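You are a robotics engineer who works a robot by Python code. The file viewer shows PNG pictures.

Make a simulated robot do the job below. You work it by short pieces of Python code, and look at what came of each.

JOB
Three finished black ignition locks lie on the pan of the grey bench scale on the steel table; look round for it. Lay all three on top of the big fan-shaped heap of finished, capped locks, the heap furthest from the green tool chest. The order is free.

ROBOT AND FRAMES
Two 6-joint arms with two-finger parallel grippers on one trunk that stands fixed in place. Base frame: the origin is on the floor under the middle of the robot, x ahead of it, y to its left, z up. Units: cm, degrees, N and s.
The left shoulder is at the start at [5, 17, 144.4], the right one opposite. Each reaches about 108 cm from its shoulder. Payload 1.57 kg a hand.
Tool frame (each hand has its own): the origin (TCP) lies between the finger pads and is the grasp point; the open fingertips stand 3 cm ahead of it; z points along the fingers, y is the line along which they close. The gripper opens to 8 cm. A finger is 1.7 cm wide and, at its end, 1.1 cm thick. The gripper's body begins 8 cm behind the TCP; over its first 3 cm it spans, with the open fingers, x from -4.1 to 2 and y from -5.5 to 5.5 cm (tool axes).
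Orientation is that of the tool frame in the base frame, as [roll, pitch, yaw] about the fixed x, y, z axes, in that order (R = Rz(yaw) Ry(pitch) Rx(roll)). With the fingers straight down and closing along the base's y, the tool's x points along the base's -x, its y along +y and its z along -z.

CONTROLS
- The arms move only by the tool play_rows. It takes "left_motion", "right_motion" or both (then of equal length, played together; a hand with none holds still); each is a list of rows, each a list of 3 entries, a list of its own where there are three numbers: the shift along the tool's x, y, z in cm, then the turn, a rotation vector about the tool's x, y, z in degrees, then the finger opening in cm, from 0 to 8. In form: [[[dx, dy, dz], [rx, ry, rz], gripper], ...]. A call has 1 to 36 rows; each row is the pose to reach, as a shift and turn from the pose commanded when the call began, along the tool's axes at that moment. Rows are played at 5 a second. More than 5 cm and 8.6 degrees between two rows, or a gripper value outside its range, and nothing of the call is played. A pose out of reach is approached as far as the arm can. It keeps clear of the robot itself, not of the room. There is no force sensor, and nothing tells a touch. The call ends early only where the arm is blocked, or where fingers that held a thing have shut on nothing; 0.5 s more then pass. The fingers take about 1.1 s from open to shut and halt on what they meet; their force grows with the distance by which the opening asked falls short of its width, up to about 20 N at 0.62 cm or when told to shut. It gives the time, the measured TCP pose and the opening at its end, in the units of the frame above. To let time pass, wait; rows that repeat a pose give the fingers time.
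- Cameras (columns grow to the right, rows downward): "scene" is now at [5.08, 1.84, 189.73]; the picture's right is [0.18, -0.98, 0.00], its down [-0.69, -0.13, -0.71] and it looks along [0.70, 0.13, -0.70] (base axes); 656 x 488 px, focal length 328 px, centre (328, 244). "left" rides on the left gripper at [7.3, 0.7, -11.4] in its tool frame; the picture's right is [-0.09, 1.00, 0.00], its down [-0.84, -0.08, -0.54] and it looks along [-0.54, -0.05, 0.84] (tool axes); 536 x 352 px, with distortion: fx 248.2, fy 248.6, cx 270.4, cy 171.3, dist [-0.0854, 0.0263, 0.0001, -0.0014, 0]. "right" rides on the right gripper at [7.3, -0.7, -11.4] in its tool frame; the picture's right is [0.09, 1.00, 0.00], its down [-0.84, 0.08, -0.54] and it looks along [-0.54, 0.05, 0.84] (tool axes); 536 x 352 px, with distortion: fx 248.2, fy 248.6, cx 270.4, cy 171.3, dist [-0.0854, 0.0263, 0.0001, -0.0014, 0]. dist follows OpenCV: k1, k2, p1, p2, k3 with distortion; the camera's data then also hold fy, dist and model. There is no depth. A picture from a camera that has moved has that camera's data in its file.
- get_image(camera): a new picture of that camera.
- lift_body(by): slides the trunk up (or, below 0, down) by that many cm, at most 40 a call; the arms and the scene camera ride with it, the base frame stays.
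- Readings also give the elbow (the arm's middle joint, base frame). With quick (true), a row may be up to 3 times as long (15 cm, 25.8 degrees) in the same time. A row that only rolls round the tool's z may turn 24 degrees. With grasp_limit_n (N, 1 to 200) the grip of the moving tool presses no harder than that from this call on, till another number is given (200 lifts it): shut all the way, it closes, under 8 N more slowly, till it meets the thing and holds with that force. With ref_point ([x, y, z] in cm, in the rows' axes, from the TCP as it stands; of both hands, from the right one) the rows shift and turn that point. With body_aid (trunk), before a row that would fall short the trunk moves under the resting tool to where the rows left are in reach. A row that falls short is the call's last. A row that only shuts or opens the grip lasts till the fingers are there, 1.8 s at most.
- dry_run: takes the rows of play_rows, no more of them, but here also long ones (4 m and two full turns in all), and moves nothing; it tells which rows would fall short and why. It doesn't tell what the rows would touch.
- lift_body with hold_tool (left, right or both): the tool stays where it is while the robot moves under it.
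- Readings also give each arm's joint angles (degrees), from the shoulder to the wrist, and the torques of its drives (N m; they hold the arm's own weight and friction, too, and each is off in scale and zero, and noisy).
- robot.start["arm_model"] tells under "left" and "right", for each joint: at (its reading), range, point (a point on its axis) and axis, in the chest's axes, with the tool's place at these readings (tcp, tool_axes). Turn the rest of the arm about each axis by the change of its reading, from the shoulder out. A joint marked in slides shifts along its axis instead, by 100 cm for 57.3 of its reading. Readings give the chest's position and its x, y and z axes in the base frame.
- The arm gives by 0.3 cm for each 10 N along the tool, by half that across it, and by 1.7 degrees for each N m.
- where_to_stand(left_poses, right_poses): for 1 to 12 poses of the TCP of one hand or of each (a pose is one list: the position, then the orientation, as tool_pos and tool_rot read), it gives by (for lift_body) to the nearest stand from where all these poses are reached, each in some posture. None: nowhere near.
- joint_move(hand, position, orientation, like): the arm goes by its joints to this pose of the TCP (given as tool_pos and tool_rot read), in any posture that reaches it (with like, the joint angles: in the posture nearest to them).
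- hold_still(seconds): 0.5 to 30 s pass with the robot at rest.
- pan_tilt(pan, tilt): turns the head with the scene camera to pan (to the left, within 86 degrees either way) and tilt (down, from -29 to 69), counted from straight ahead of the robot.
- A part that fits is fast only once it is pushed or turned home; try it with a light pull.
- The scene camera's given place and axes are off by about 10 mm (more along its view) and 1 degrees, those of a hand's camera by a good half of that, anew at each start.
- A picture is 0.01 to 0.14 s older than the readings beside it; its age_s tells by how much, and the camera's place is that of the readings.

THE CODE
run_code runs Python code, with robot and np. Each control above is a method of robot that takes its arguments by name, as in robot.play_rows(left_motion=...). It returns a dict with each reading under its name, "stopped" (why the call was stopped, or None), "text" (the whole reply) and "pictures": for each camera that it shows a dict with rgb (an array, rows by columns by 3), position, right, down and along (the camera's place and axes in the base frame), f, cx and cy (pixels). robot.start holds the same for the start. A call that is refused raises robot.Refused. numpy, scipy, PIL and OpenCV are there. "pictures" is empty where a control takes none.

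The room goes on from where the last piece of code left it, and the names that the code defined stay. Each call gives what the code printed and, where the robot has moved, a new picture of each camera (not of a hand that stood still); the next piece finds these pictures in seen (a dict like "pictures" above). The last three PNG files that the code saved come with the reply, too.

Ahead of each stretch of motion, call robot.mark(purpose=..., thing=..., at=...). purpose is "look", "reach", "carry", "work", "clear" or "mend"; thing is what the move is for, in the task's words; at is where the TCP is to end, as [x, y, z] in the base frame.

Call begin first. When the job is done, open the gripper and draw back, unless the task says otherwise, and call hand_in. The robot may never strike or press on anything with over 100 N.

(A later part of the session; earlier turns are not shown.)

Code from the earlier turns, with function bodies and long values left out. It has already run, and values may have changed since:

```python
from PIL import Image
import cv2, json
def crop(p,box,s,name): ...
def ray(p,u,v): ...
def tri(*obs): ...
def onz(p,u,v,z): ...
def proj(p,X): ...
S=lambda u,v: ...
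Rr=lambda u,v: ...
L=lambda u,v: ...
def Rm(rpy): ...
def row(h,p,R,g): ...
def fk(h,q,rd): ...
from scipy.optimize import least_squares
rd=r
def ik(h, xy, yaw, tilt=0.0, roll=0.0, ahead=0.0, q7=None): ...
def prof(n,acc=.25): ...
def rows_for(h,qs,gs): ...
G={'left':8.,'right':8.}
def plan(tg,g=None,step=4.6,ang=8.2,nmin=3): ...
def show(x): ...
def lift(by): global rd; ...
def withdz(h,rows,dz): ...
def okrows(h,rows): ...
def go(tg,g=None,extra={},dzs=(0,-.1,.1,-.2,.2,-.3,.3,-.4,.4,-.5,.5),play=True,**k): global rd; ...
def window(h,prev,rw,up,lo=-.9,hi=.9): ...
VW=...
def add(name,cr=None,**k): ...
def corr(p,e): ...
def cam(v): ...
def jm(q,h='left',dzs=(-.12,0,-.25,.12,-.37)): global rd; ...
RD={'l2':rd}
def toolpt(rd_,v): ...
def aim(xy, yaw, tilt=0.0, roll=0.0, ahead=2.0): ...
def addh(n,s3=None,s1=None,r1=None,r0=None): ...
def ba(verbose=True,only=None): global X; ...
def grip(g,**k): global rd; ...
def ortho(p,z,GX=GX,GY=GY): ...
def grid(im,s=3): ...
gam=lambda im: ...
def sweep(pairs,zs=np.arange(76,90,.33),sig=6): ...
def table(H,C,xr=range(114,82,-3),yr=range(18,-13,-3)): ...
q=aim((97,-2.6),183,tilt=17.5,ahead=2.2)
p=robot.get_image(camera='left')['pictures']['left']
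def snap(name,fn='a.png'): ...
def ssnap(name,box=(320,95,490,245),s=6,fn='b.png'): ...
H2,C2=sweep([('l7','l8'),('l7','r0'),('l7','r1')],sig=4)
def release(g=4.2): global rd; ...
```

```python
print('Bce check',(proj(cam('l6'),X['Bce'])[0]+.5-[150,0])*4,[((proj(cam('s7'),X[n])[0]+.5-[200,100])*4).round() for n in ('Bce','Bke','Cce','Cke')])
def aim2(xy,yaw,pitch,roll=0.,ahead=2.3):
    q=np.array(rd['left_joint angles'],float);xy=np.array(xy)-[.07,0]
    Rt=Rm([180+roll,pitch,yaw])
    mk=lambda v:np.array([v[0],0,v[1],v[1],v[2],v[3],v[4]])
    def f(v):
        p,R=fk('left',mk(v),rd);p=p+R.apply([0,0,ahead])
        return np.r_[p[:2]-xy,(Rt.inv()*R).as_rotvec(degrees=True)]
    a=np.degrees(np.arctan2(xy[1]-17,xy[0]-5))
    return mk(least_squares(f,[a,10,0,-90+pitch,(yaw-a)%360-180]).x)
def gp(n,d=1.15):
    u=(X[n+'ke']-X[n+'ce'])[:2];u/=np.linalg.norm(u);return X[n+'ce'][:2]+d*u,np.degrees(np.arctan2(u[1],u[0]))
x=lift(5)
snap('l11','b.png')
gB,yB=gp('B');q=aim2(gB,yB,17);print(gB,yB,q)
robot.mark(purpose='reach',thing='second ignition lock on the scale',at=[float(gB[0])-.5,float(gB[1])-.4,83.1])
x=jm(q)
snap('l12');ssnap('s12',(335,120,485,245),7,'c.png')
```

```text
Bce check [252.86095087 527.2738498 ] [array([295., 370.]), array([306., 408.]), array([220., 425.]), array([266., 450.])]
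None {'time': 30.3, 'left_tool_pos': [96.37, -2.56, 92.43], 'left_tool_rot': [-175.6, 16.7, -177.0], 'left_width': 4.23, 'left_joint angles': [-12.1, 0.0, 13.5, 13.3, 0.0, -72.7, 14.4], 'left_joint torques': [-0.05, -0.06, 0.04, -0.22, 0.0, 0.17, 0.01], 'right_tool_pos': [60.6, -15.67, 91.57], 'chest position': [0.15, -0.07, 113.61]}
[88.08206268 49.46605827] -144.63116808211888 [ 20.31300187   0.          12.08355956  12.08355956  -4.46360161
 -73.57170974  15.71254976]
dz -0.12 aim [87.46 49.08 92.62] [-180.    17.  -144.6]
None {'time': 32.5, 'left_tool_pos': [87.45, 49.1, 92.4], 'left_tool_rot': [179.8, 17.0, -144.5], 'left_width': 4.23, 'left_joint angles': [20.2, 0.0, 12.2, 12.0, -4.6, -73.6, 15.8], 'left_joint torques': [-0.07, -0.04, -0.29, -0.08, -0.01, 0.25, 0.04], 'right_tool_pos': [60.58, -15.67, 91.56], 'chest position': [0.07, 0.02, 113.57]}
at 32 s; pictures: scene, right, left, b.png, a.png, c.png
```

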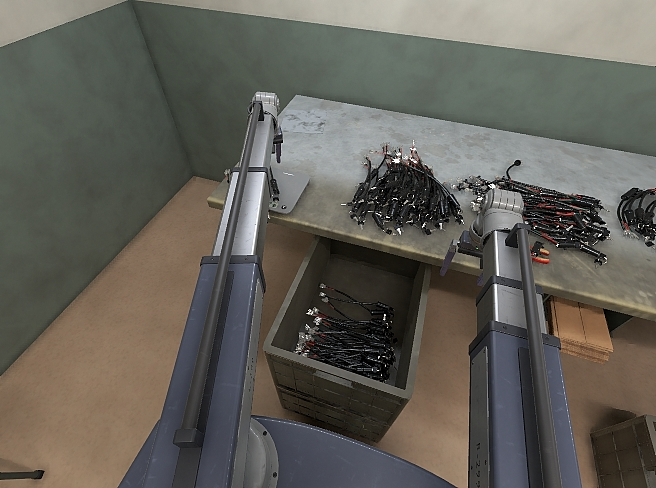

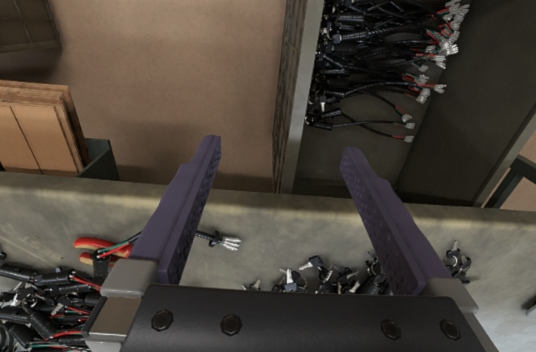

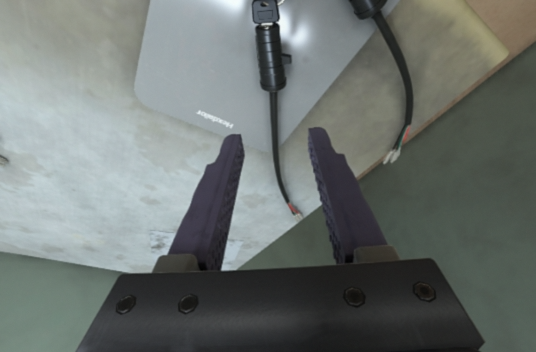

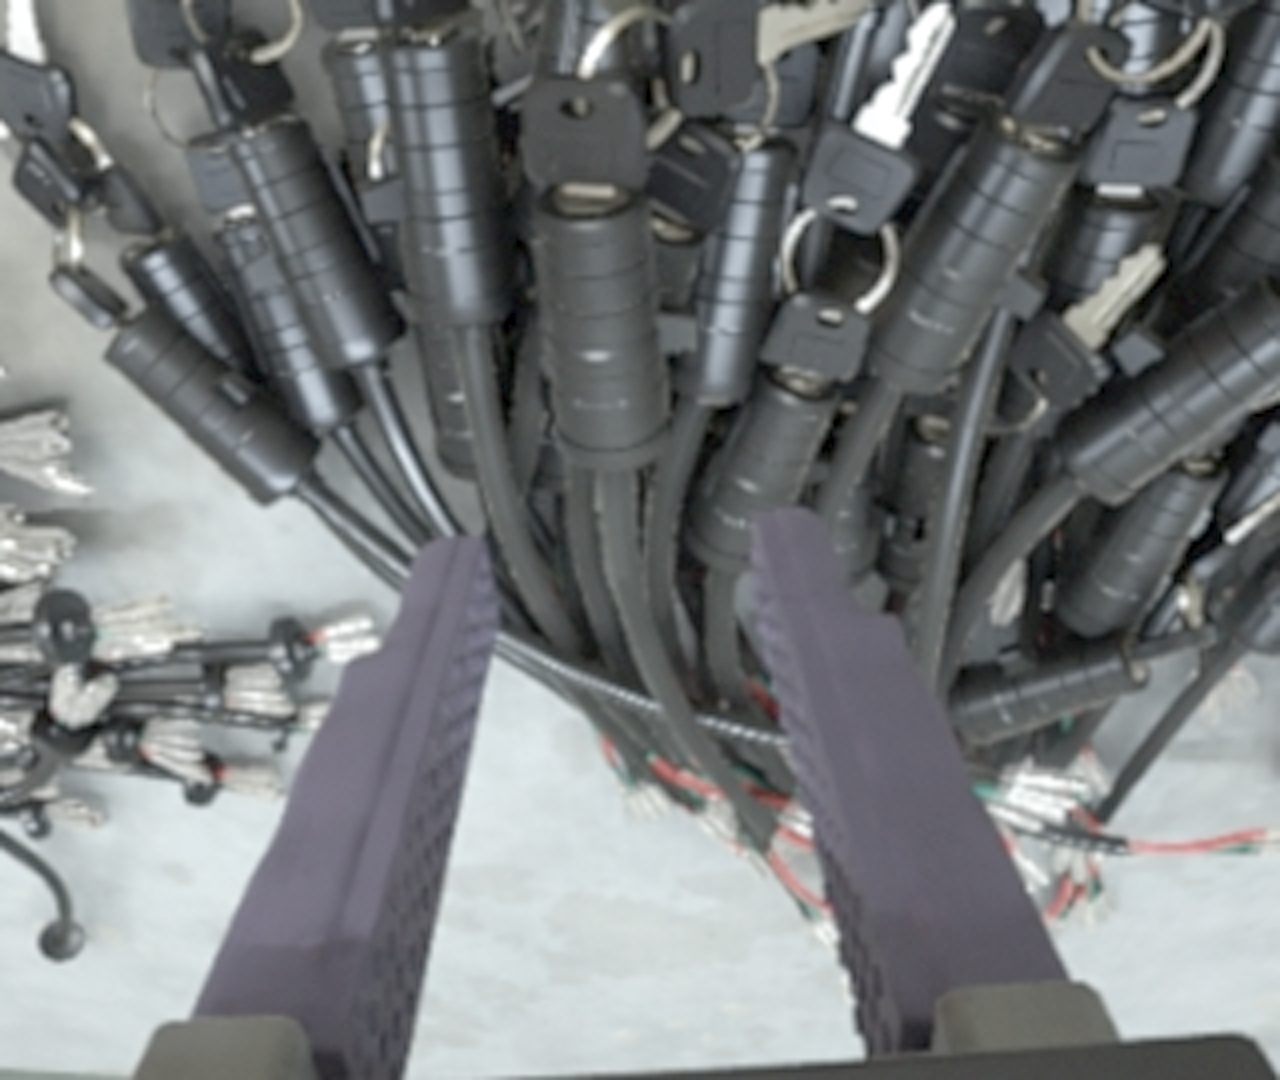

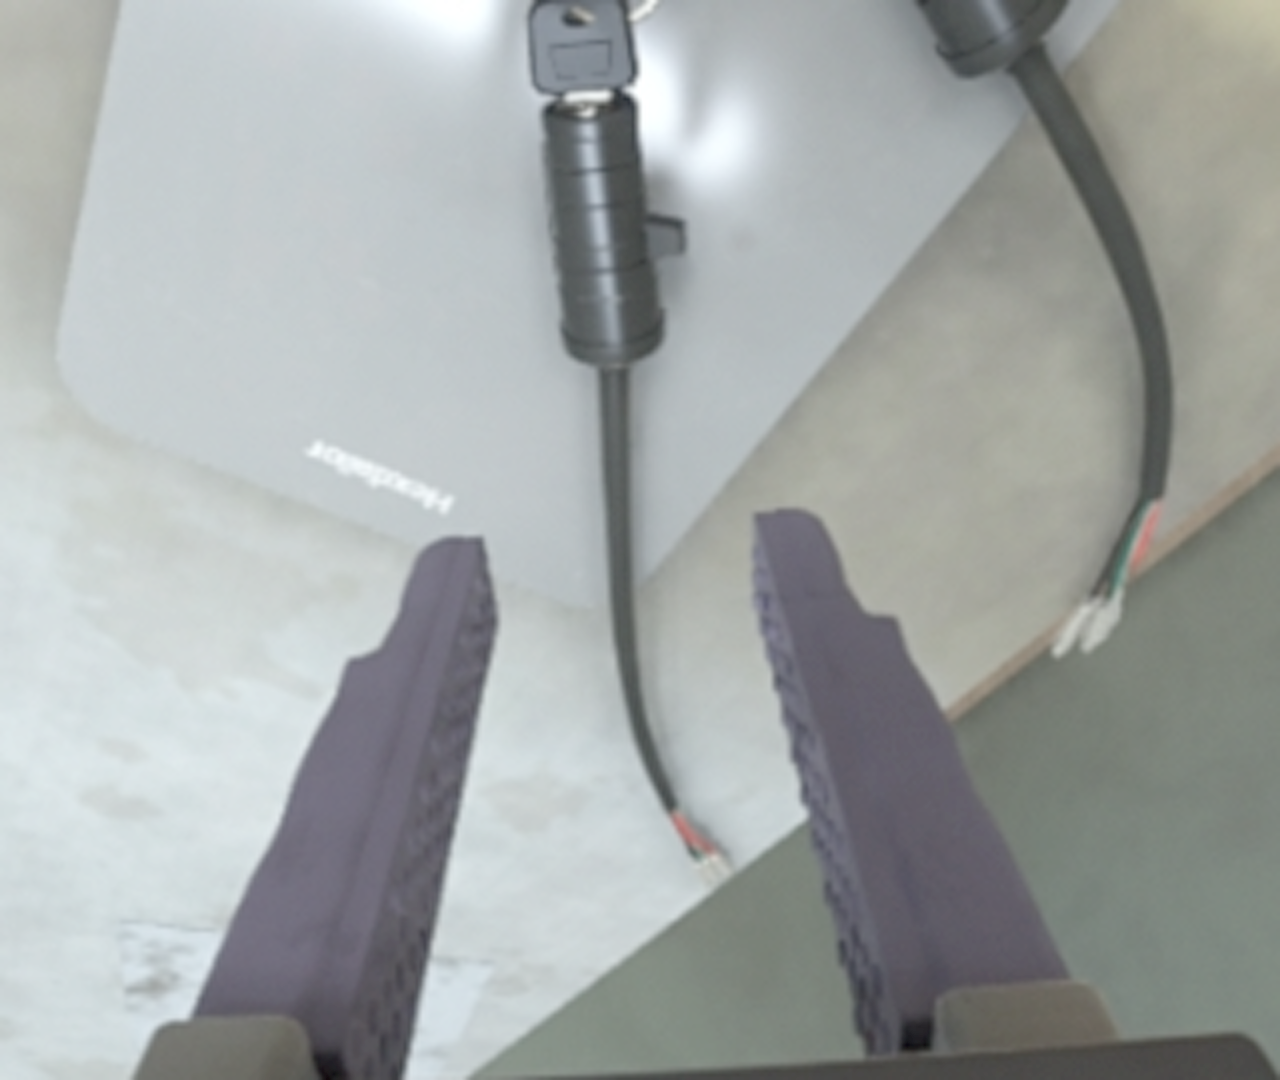

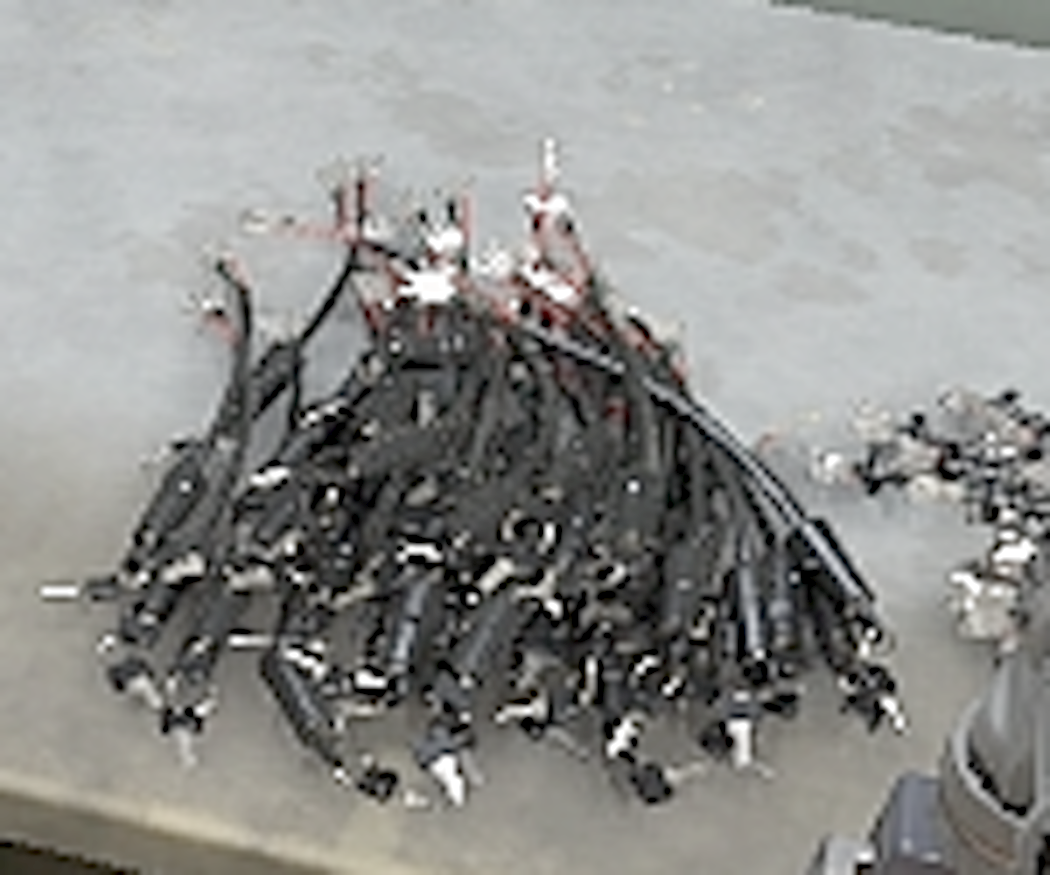

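```python
def px(v,a,b,z):
    x0,y0,s=VW[v][1];return onz(cam(v),x0+a/s-.5,y0+b/s-.5,z)
def intool(rd_,Xp,z=None):
    p=np.array(rd_['left_tool_pos'],float)
    if z is not None:p[2]=z
    return Rm(rd_['left_tool_rot']).inv().apply(Xp-p).round(2)
print('logo',px('l12',380,476,79.6),X['logo'])
for n,(a,b,z) in dict(rimL=(561,333,80.9),rimR=(664,322,80.9),key=(589,104,80.8),pin_near=(684,250,81.3),pin_far=(682,220,81.3),pin_base=(655,258,81.1)).items():
    Xp=px('l12',a,b,z);print(n,Xp,intool(rd,Xp,83.1))
for n,(a,b,z) in dict(rimL=(438,655,80.9),rimR=(590,642,80.9),pin_near=(600,515,80.1),pin_base=(575,530,80.4)).items():
    Xp=px('l5',a,b,z);print('A',n,Xp,intool(RD['l5'],Xp))
H2,C2=sweep([('l10','l11')],sig=3.5)
table(H2,C2,range(108,86,-2),range(12,-9,-2))
Image.fromarray(np.hstack([grid(gam(ortho(cam('l11'),83)),4),grid(gam(ortho(cam('l7'),82.5)),4)])).save('a.png')
```

```text
logo [96.06 46.77 79.6 ] [96.1151084  47.07906473 79.530148  ]
rimL [89.2  48.74 80.9 ] [-0.52 -1.32  2.45]
rimR [87.81 50.65 80.9 ] [-0.5   1.04  2.46]
key [84.61 46.91 80.8 ] [ 4.1  -0.14  1.15]
pin_near [86.01 49.98 81.3 ] [1.16 1.55 1.53]
pin_far [85.49 49.59 81.3 ] [1.78 1.53 1.34]
pin_base [86.54 49.61 81.1 ] [1.01 0.94 1.79]
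A rimL [88.19 42.68 80.9 ] [-0.69 -1.23  2.15]
A rimR [87.01 40.49 80.9 ] [-0.64  1.26  2.11]
A pin_near [88.48 39.33 80.1 ] [1.19 1.55 2.94]
A pin_base [88.6  39.75 80.4 ] [1.1  1.12 2.64]
          12       10        8        6        4        2        0       -2       -4       -6       -8
108  86.2/39  79.6/46  80.3/85  83.6/63  86.6/57  77.0/71  77.6/85  78.3/93  83.3/84  87.5/96  84.9/96
106  81.9/47  80.9/55  83.9/94  81.9/75  83.6/54  79.0/60  79.3/84  80.3/93  83.6/96  83.3/97  87.2/95
104  82.3/65  82.3/80  83.9/89  82.3/82  79.6/68  80.6/57  80.9/85  81.3/92  83.6/94  83.6/93  88.2/94
102  81.9/87  82.6/83  83.3/93  82.9/93  81.3/80  81.6/69  82.9/88  82.6/94  82.9/93  89.9/91  89.2/89
100  81.9/65  82.6/82  83.3/92  82.9/91  82.9/89  82.6/81  84.6/86  83.9/96  83.9/90  78.6/92  79.6/79
 98  82.3/40  82.6/73  83.3/97  83.3/95  82.6/87  82.9/86  85.9/68  85.2/87  81.9/90  80.9/94  81.3/95
 96  82.9/58  81.3/78  83.3/96  83.3/96  83.6/93  83.3/90  82.6/87  83.9/82  83.3/94  81.9/96  81.6/96
 94  81.3/68  80.3/81  80.9/85  83.3/79  83.6/94  82.9/96  82.9/95  83.3/93  83.9/95  82.9/97  81.6/91
 92  80.9/18  80.6/43  81.6/42  76.3/36  83.9/66  83.6/83  82.6/84  83.9/83  84.9/84  83.9/86  80.9/71
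 90  89.9/44  76.7/38  76.3/24  76.3/60  76.0/31  76.0/23  76.3/32  76.0/47  76.7/33  84.9/19  89.9/12
 88  76.0/89  76.7/88  76.3/88  76.3/91  76.0/89  76.0/86  76.3/84  76.0/87  76.7/83  76.0/79  76.0/74
at 32 s; pictures: a.png
```

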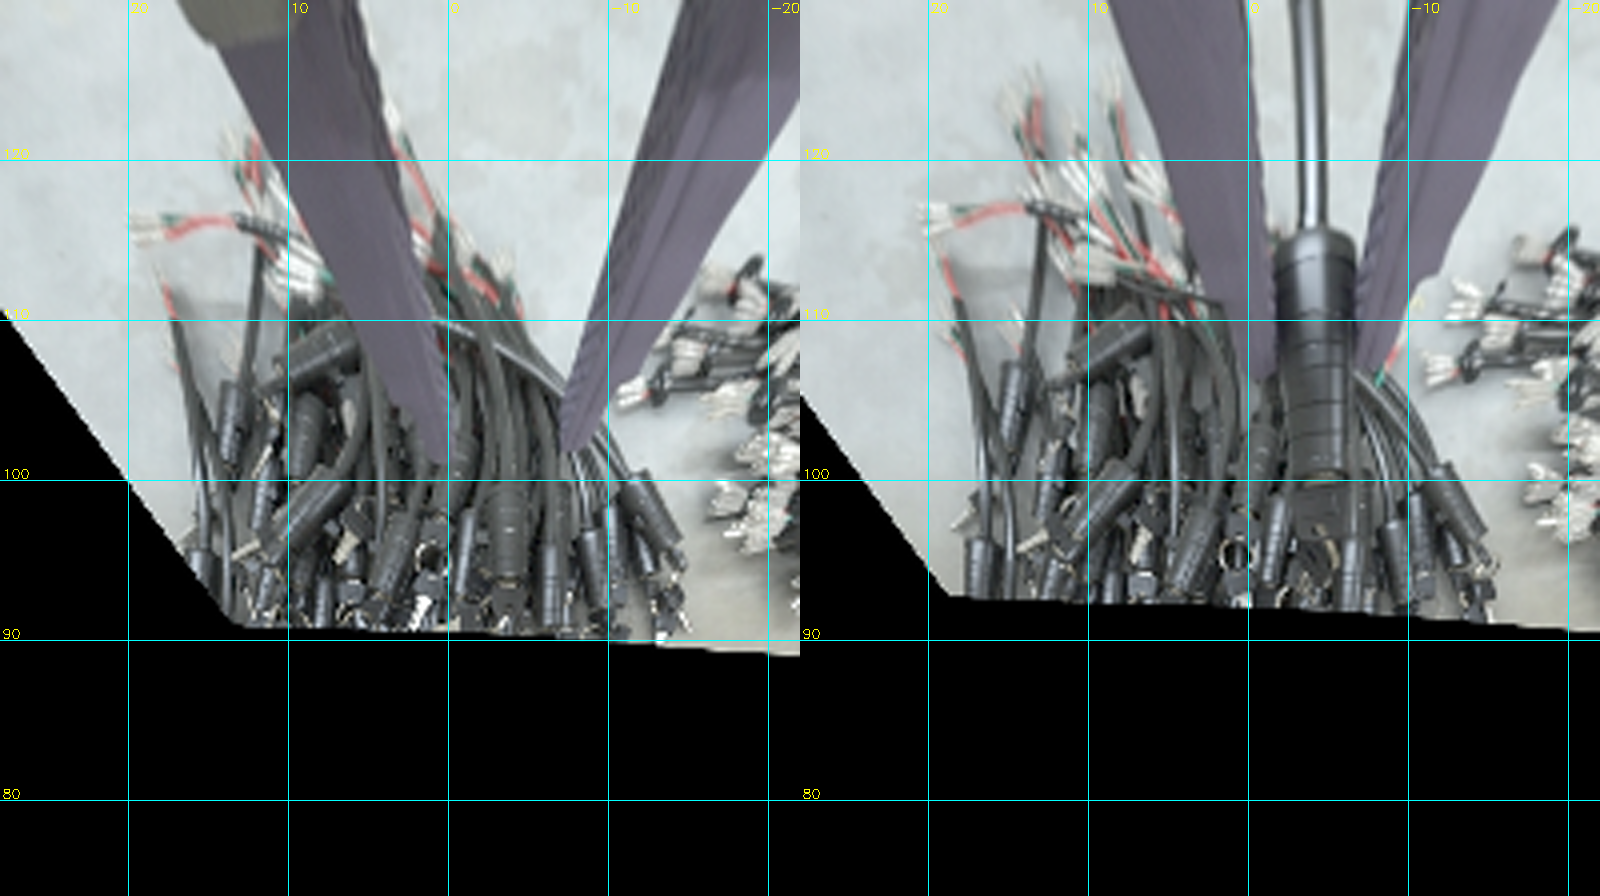

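```python
x=lift(83.15-rd['left_tool_pos'][2])
snap('l13')
```

```text
None {'time': 34.1, 'left_tool_pos': [87.6, 49.08, 83.24], 'left_tool_rot': [179.9, 16.9, -144.5], 'left_width': 4.23, 'left_joint angles': [20.1, 0.0, 12.2, 12.1, -4.6, -73.8, 15.9], 'left_joint torques': [-0.22, -0.03, 0.16, 0.17, -0.04, 0.15, 0.02], 'right_tool_pos': [60.55, -15.54, 82.3], 'chest position': [0.0, 0.08, 104.32]}
at 34 s; pictures: scene, right, left, a.png
```

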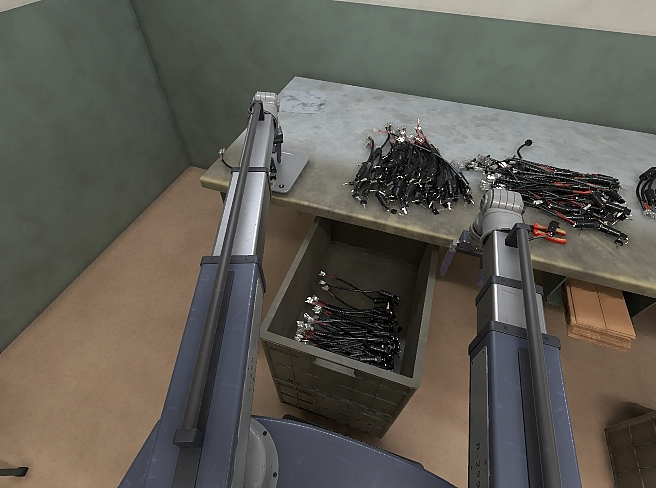

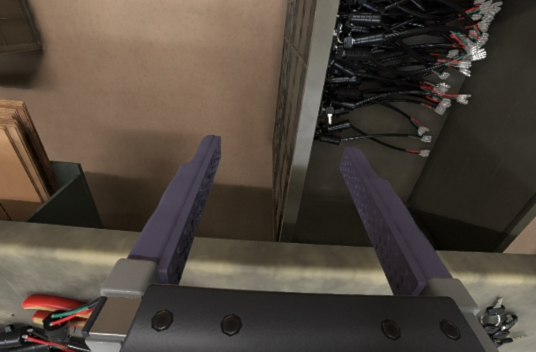

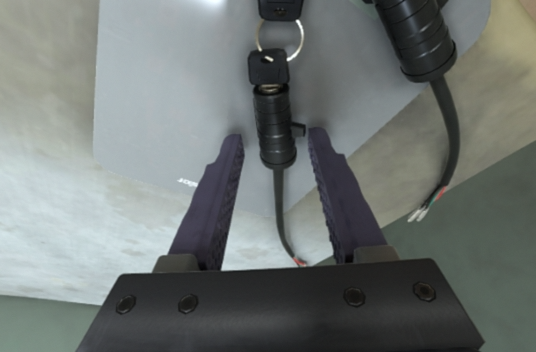

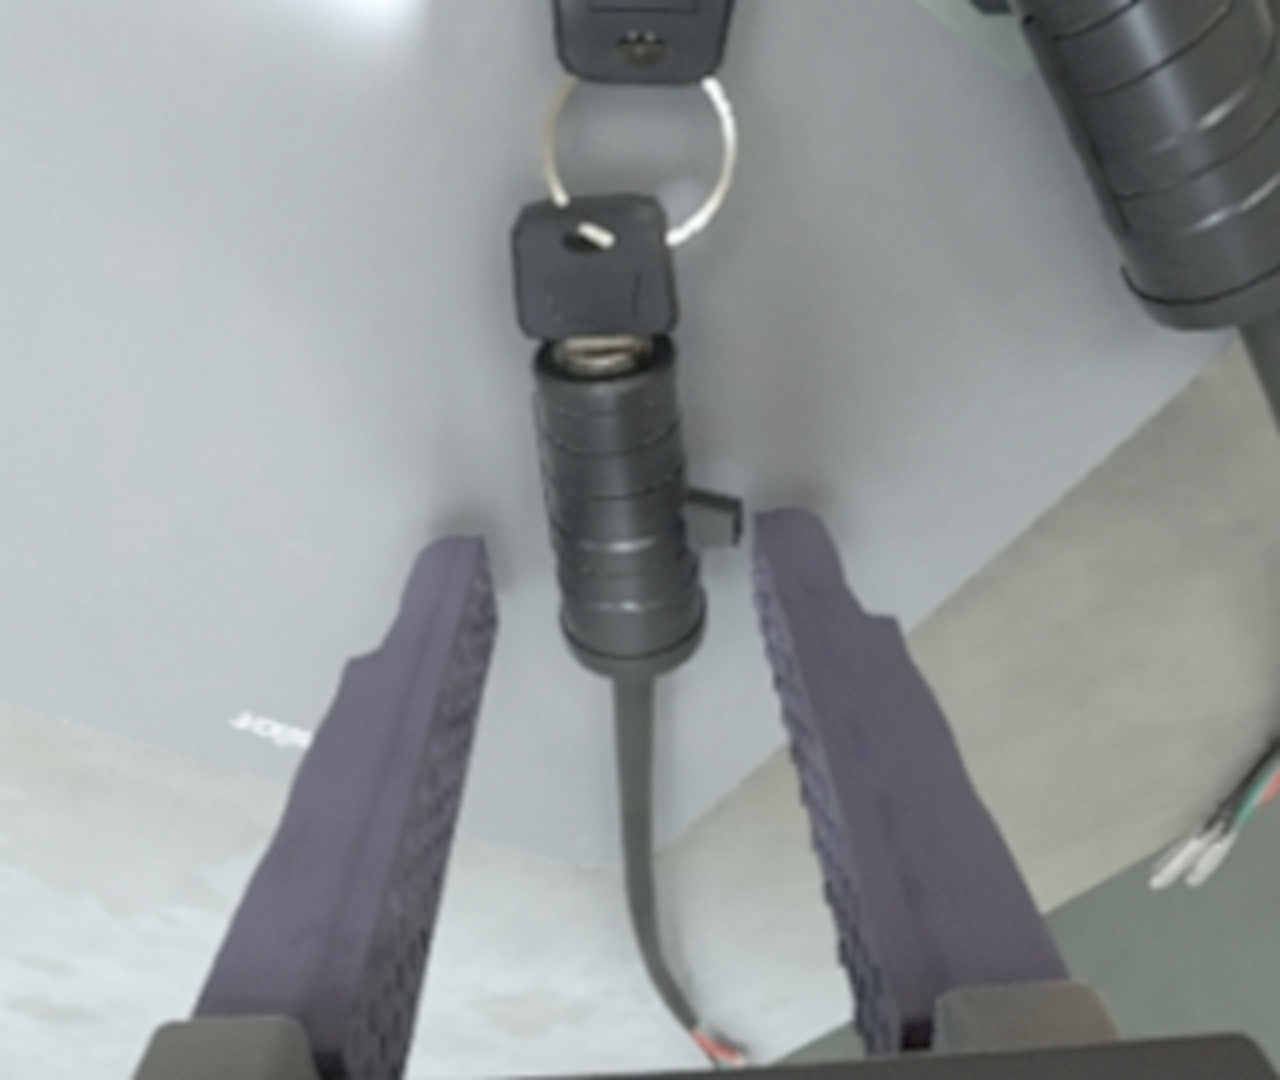

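```python
sh=[-.24,0,.07]
rd=robot.play_rows(left_motion=[[sh,[0,0,0],3.8],[sh,[0,0,0],0]]);G['left']=0.;show(rd)
if 1.9<rd['left_width']<2.45:
    robot.mark(purpose='carry',thing='second ignition lock to the fan-shaped heap',at=[98,1.2,87])
    x=lift(13)
snap('l14');ssnap('s14',(200,100,480,260),4)
```

```text
None {'time': 35.0, 'left_tool_pos': [87.72, 49.27, 83.23], 'left_tool_rot': [-179.9, 16.9, -144.6], 'left_width': 2.18, 'left_joint angles': [20.3, 0.0, 12.2, 12.1, -4.5, -73.7, 15.7], 'left_joint torques': [0.53, -0.04, -0.4, 0.13, -0.05, 0.1, -0.01], 'right_tool_pos': [60.55, -15.54, 82.3], 'chest position': [0.0, 0.08, 104.32]}
None {'time': 37.3, 'left_tool_pos': [87.63, 49.22, 96.13], 'left_tool_rot': [-179.9, 16.9, -144.6], 'left_width': 2.16, 'left_joint angles': [20.2, 0.0, 12.2, 12.1, -4.5, -73.7, 15.8], 'left_joint torques': [0.24, -0.06, -0.3, -0.08, -0.09, 0.31, 0.0], 'right_tool_pos': [60.62, -15.67, 95.27], 'chest position': [0.02, -0.05, 117.34]}
at 37 s; pictures: scene, right, left, a.png, b.png
```

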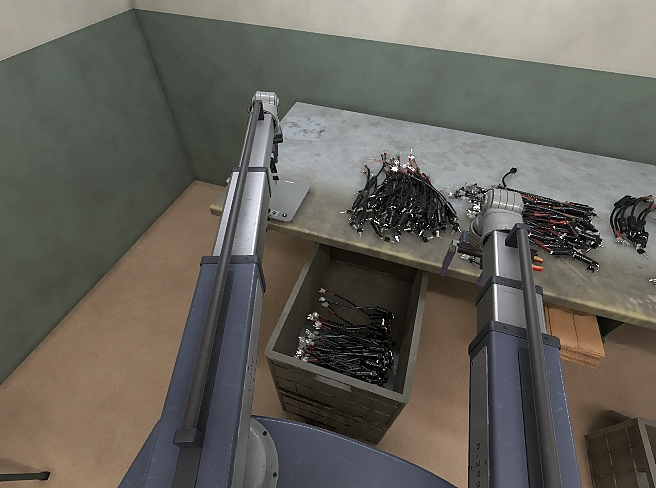

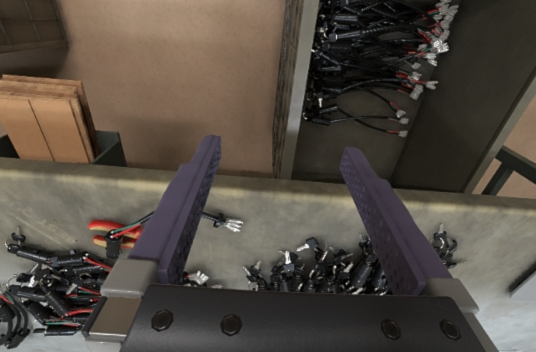

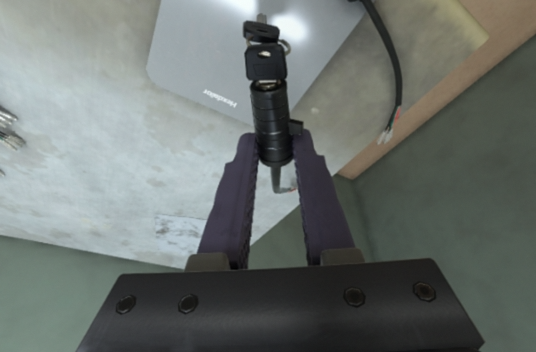

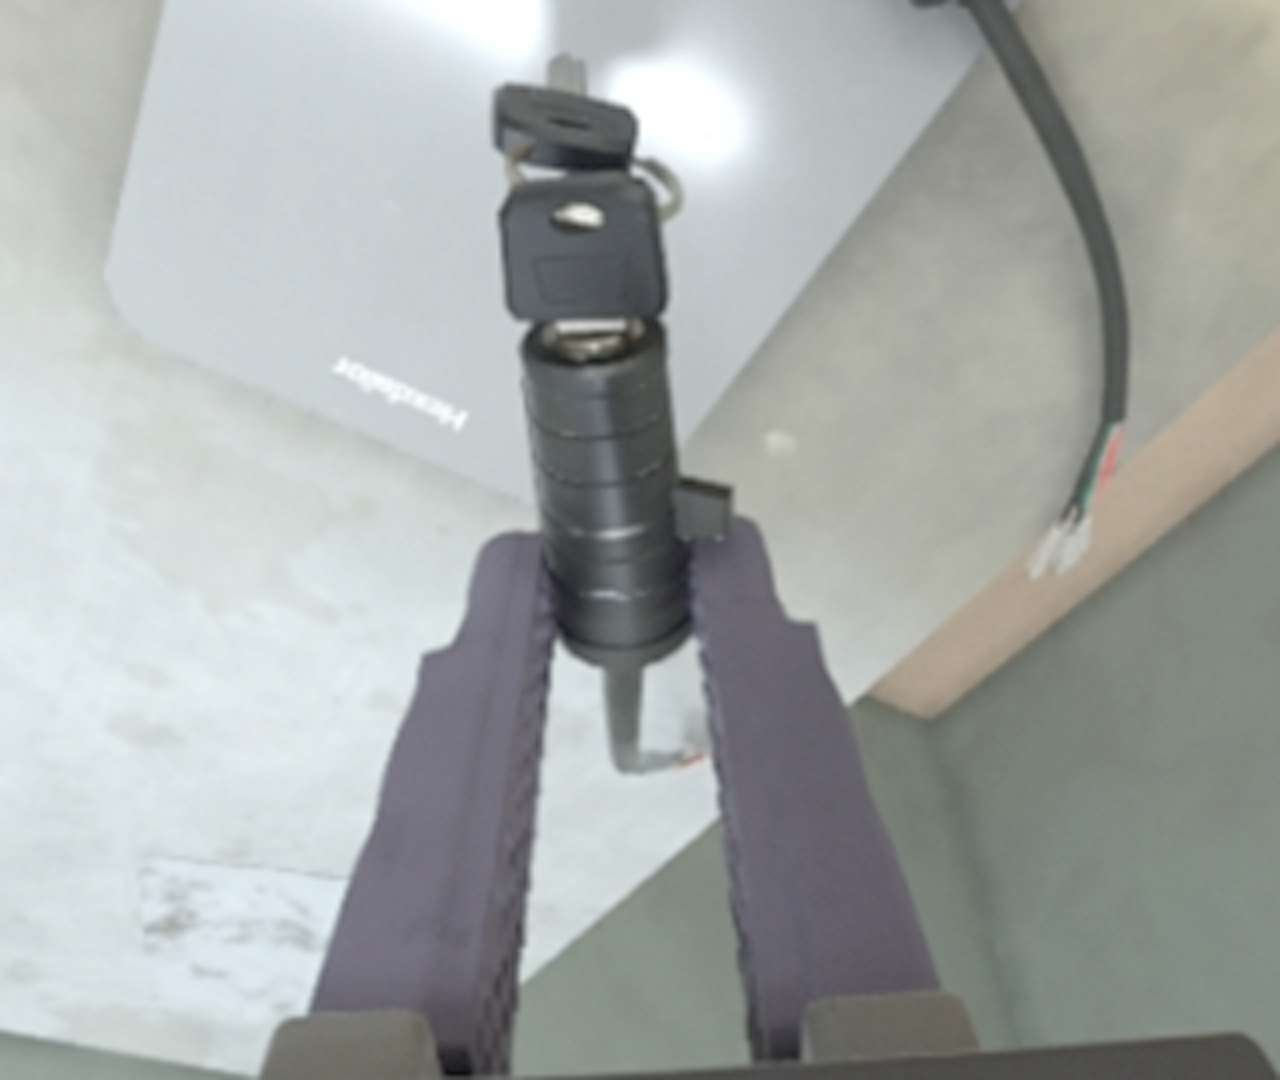

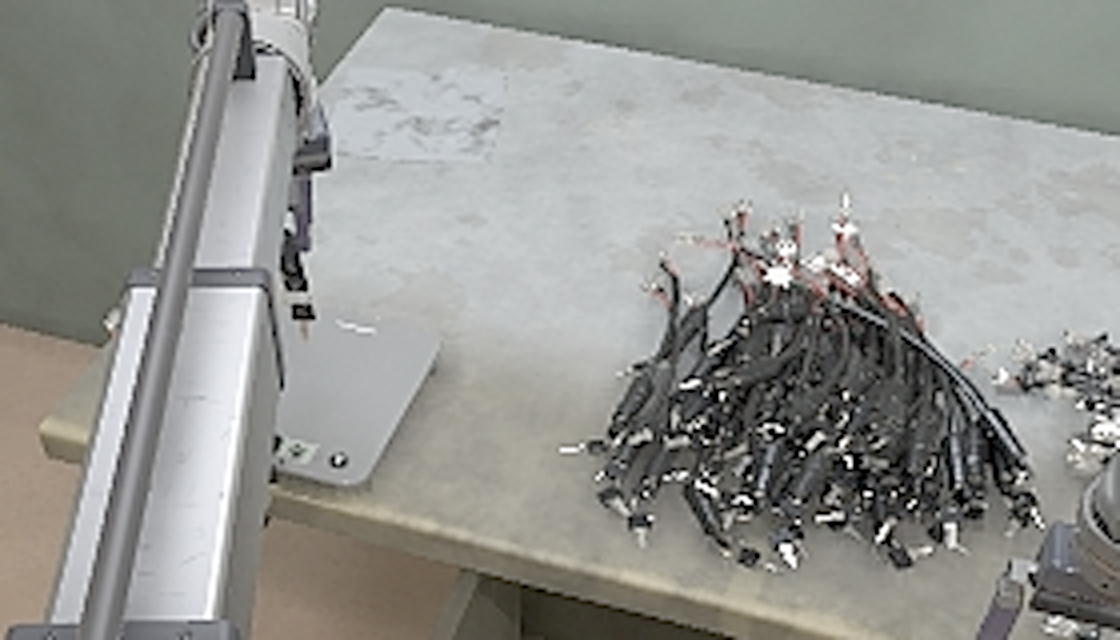

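```python
def atdist(v,a,b,c,dist):
    x0,y0,s=VW[v][1];o,d=ray(cam(v),x0+a/s-.5,y0+b/s-.5);w=o-c;B=w@d
    return (o+d*(-B+np.sqrt(B*B-w@w+dist**2))).round(1)
print(atdist('l14',705,757,toolpt(rd,[-.8,0,2.5]),26.5))
x=lift(8)
snap('l15')
```

```text
[106.1  64.6  80.1]
None {'time': 38.8, 'left_tool_pos': [87.78, 49.41, 104.18], 'left_tool_rot': [-179.9, 16.9, -144.6], 'left_width': 2.16, 'left_joint angles': [20.3, 0.0, 12.3, 12.1, -4.5, -73.7, 15.7], 'left_joint torques': [-0.29, -0.05, -0.38, 0.14, -0.06, 0.19, 0.03], 'right_tool_pos': [60.73, -15.5, 103.33], 'chest position': [0.06, -0.1, 125.32]}
at 39 s; pictures: scene, right, left, a.png
```

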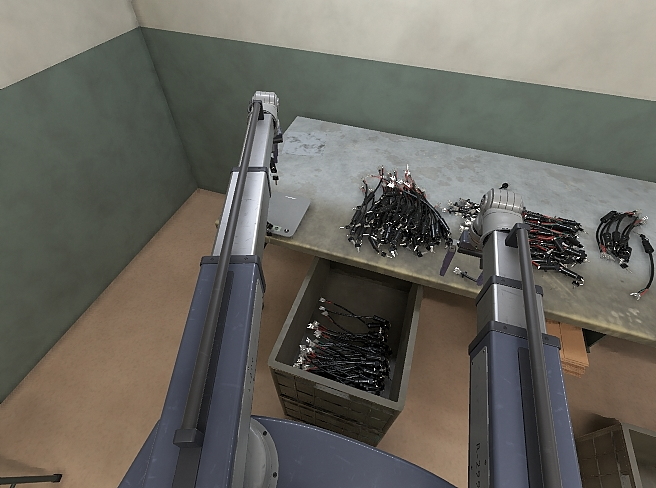

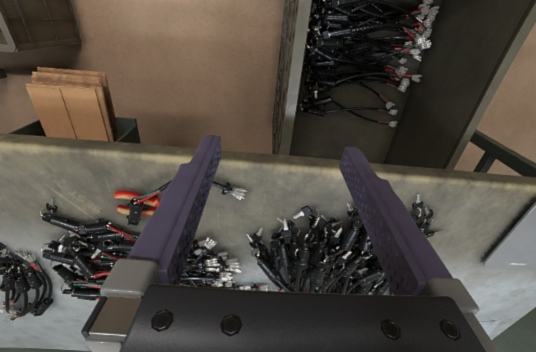

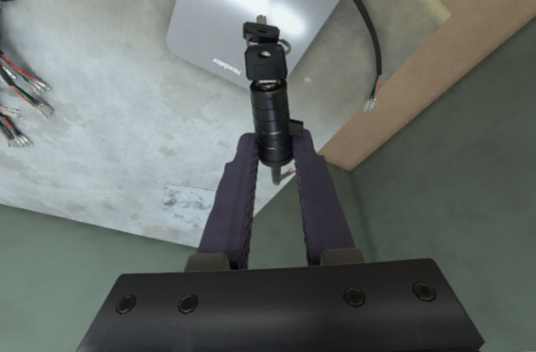

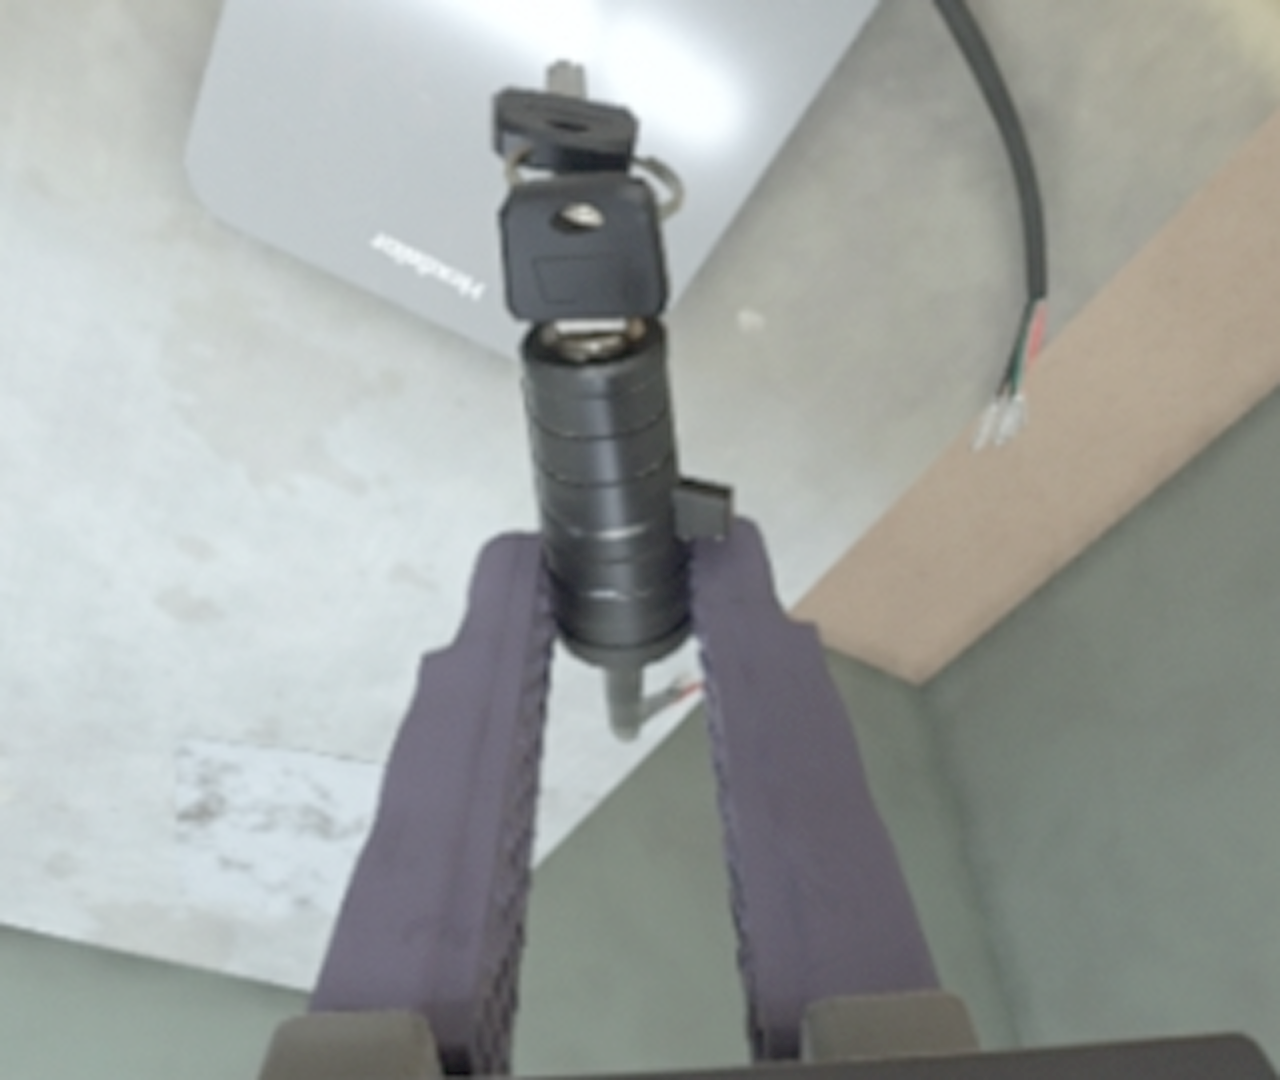

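```python
q=aim2((98.3,1.6),182,22);print(q)
robot.mark(purpose='carry',thing='second ignition lock to the fan-shaped heap',at=[97.4,1.6,87.2])
x=jm(q)
snap('l16');ssnap('s16',(320,110,490,270),6)
```

```text
[-10.45046404   0.          13.0321766   13.0321766   -4.9687942
 -68.48775559  13.39912317]
dz -0.12 aim [ 97.37   1.57 104.92] [ 180.   22. -178.]
None {'time': 41.0, 'left_tool_pos': [97.48, 1.53, 104.72], 'left_tool_rot': [179.9, 21.9, -178.0], 'left_width': 2.16, 'left_joint angles': [-10.6, 0.0, 13.1, 13.0, -5.1, -68.7, 13.6], 'left_joint torques': [0.56, -0.06, -0.2, -0.02, -0.02, 0.39, 0.02], 'right_tool_pos': [60.63, -15.67, 103.13], 'chest position': [0.13, -0.09, 125.42]}
at 41 s; pictures: scene, left, a.png, b.png
```

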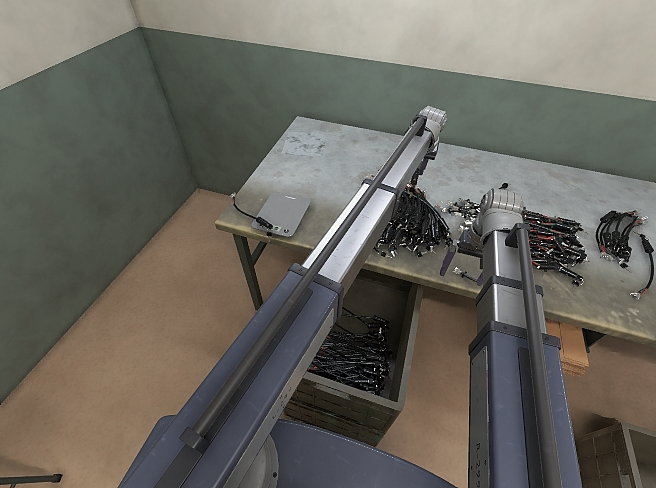

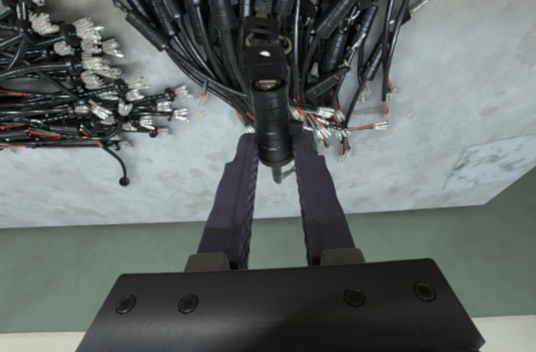

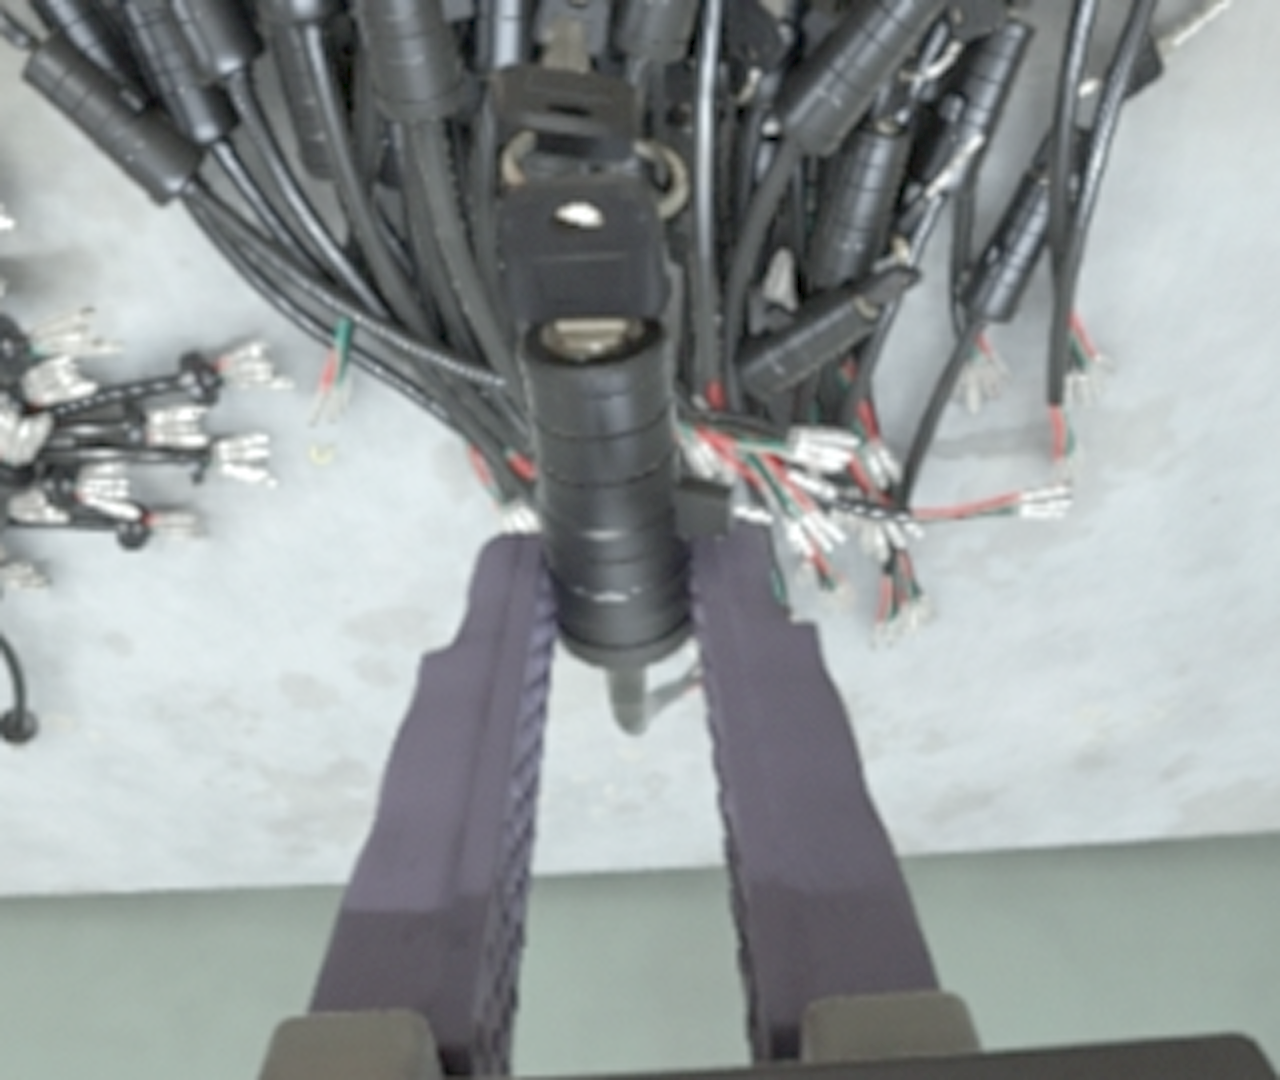

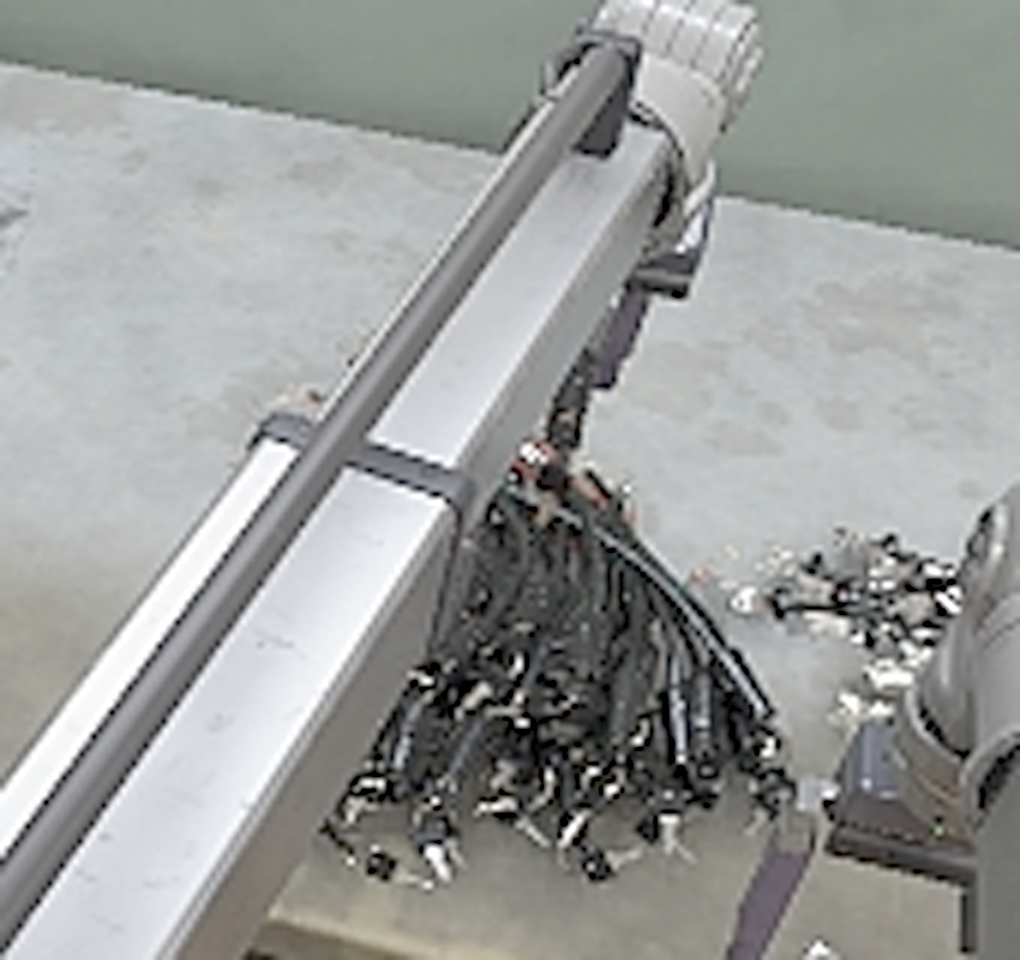

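```python
x=lift(88.0-rd['left_tool_pos'][2])
snap('l17');ssnap('s17')
```

```text
None {'time': 43.6, 'left_tool_pos': [97.48, 1.51, 88.15], 'left_tool_rot': [179.9, 21.8, -178.0], 'left_width': 2.16, 'left_joint angles': [-10.6, 0.0, 13.1, 13.0, -5.1, -68.7, 13.6], 'left_joint torques': [0.05, -0.06, 0.29, 0.41, -0.1, 0.35, 0.02], 'right_tool_pos': [60.62, -15.56, 86.64], 'chest position': [0.09, -0.02, 108.71]}
at 46 s; pictures: scene, right, left, a.png, b.png
```

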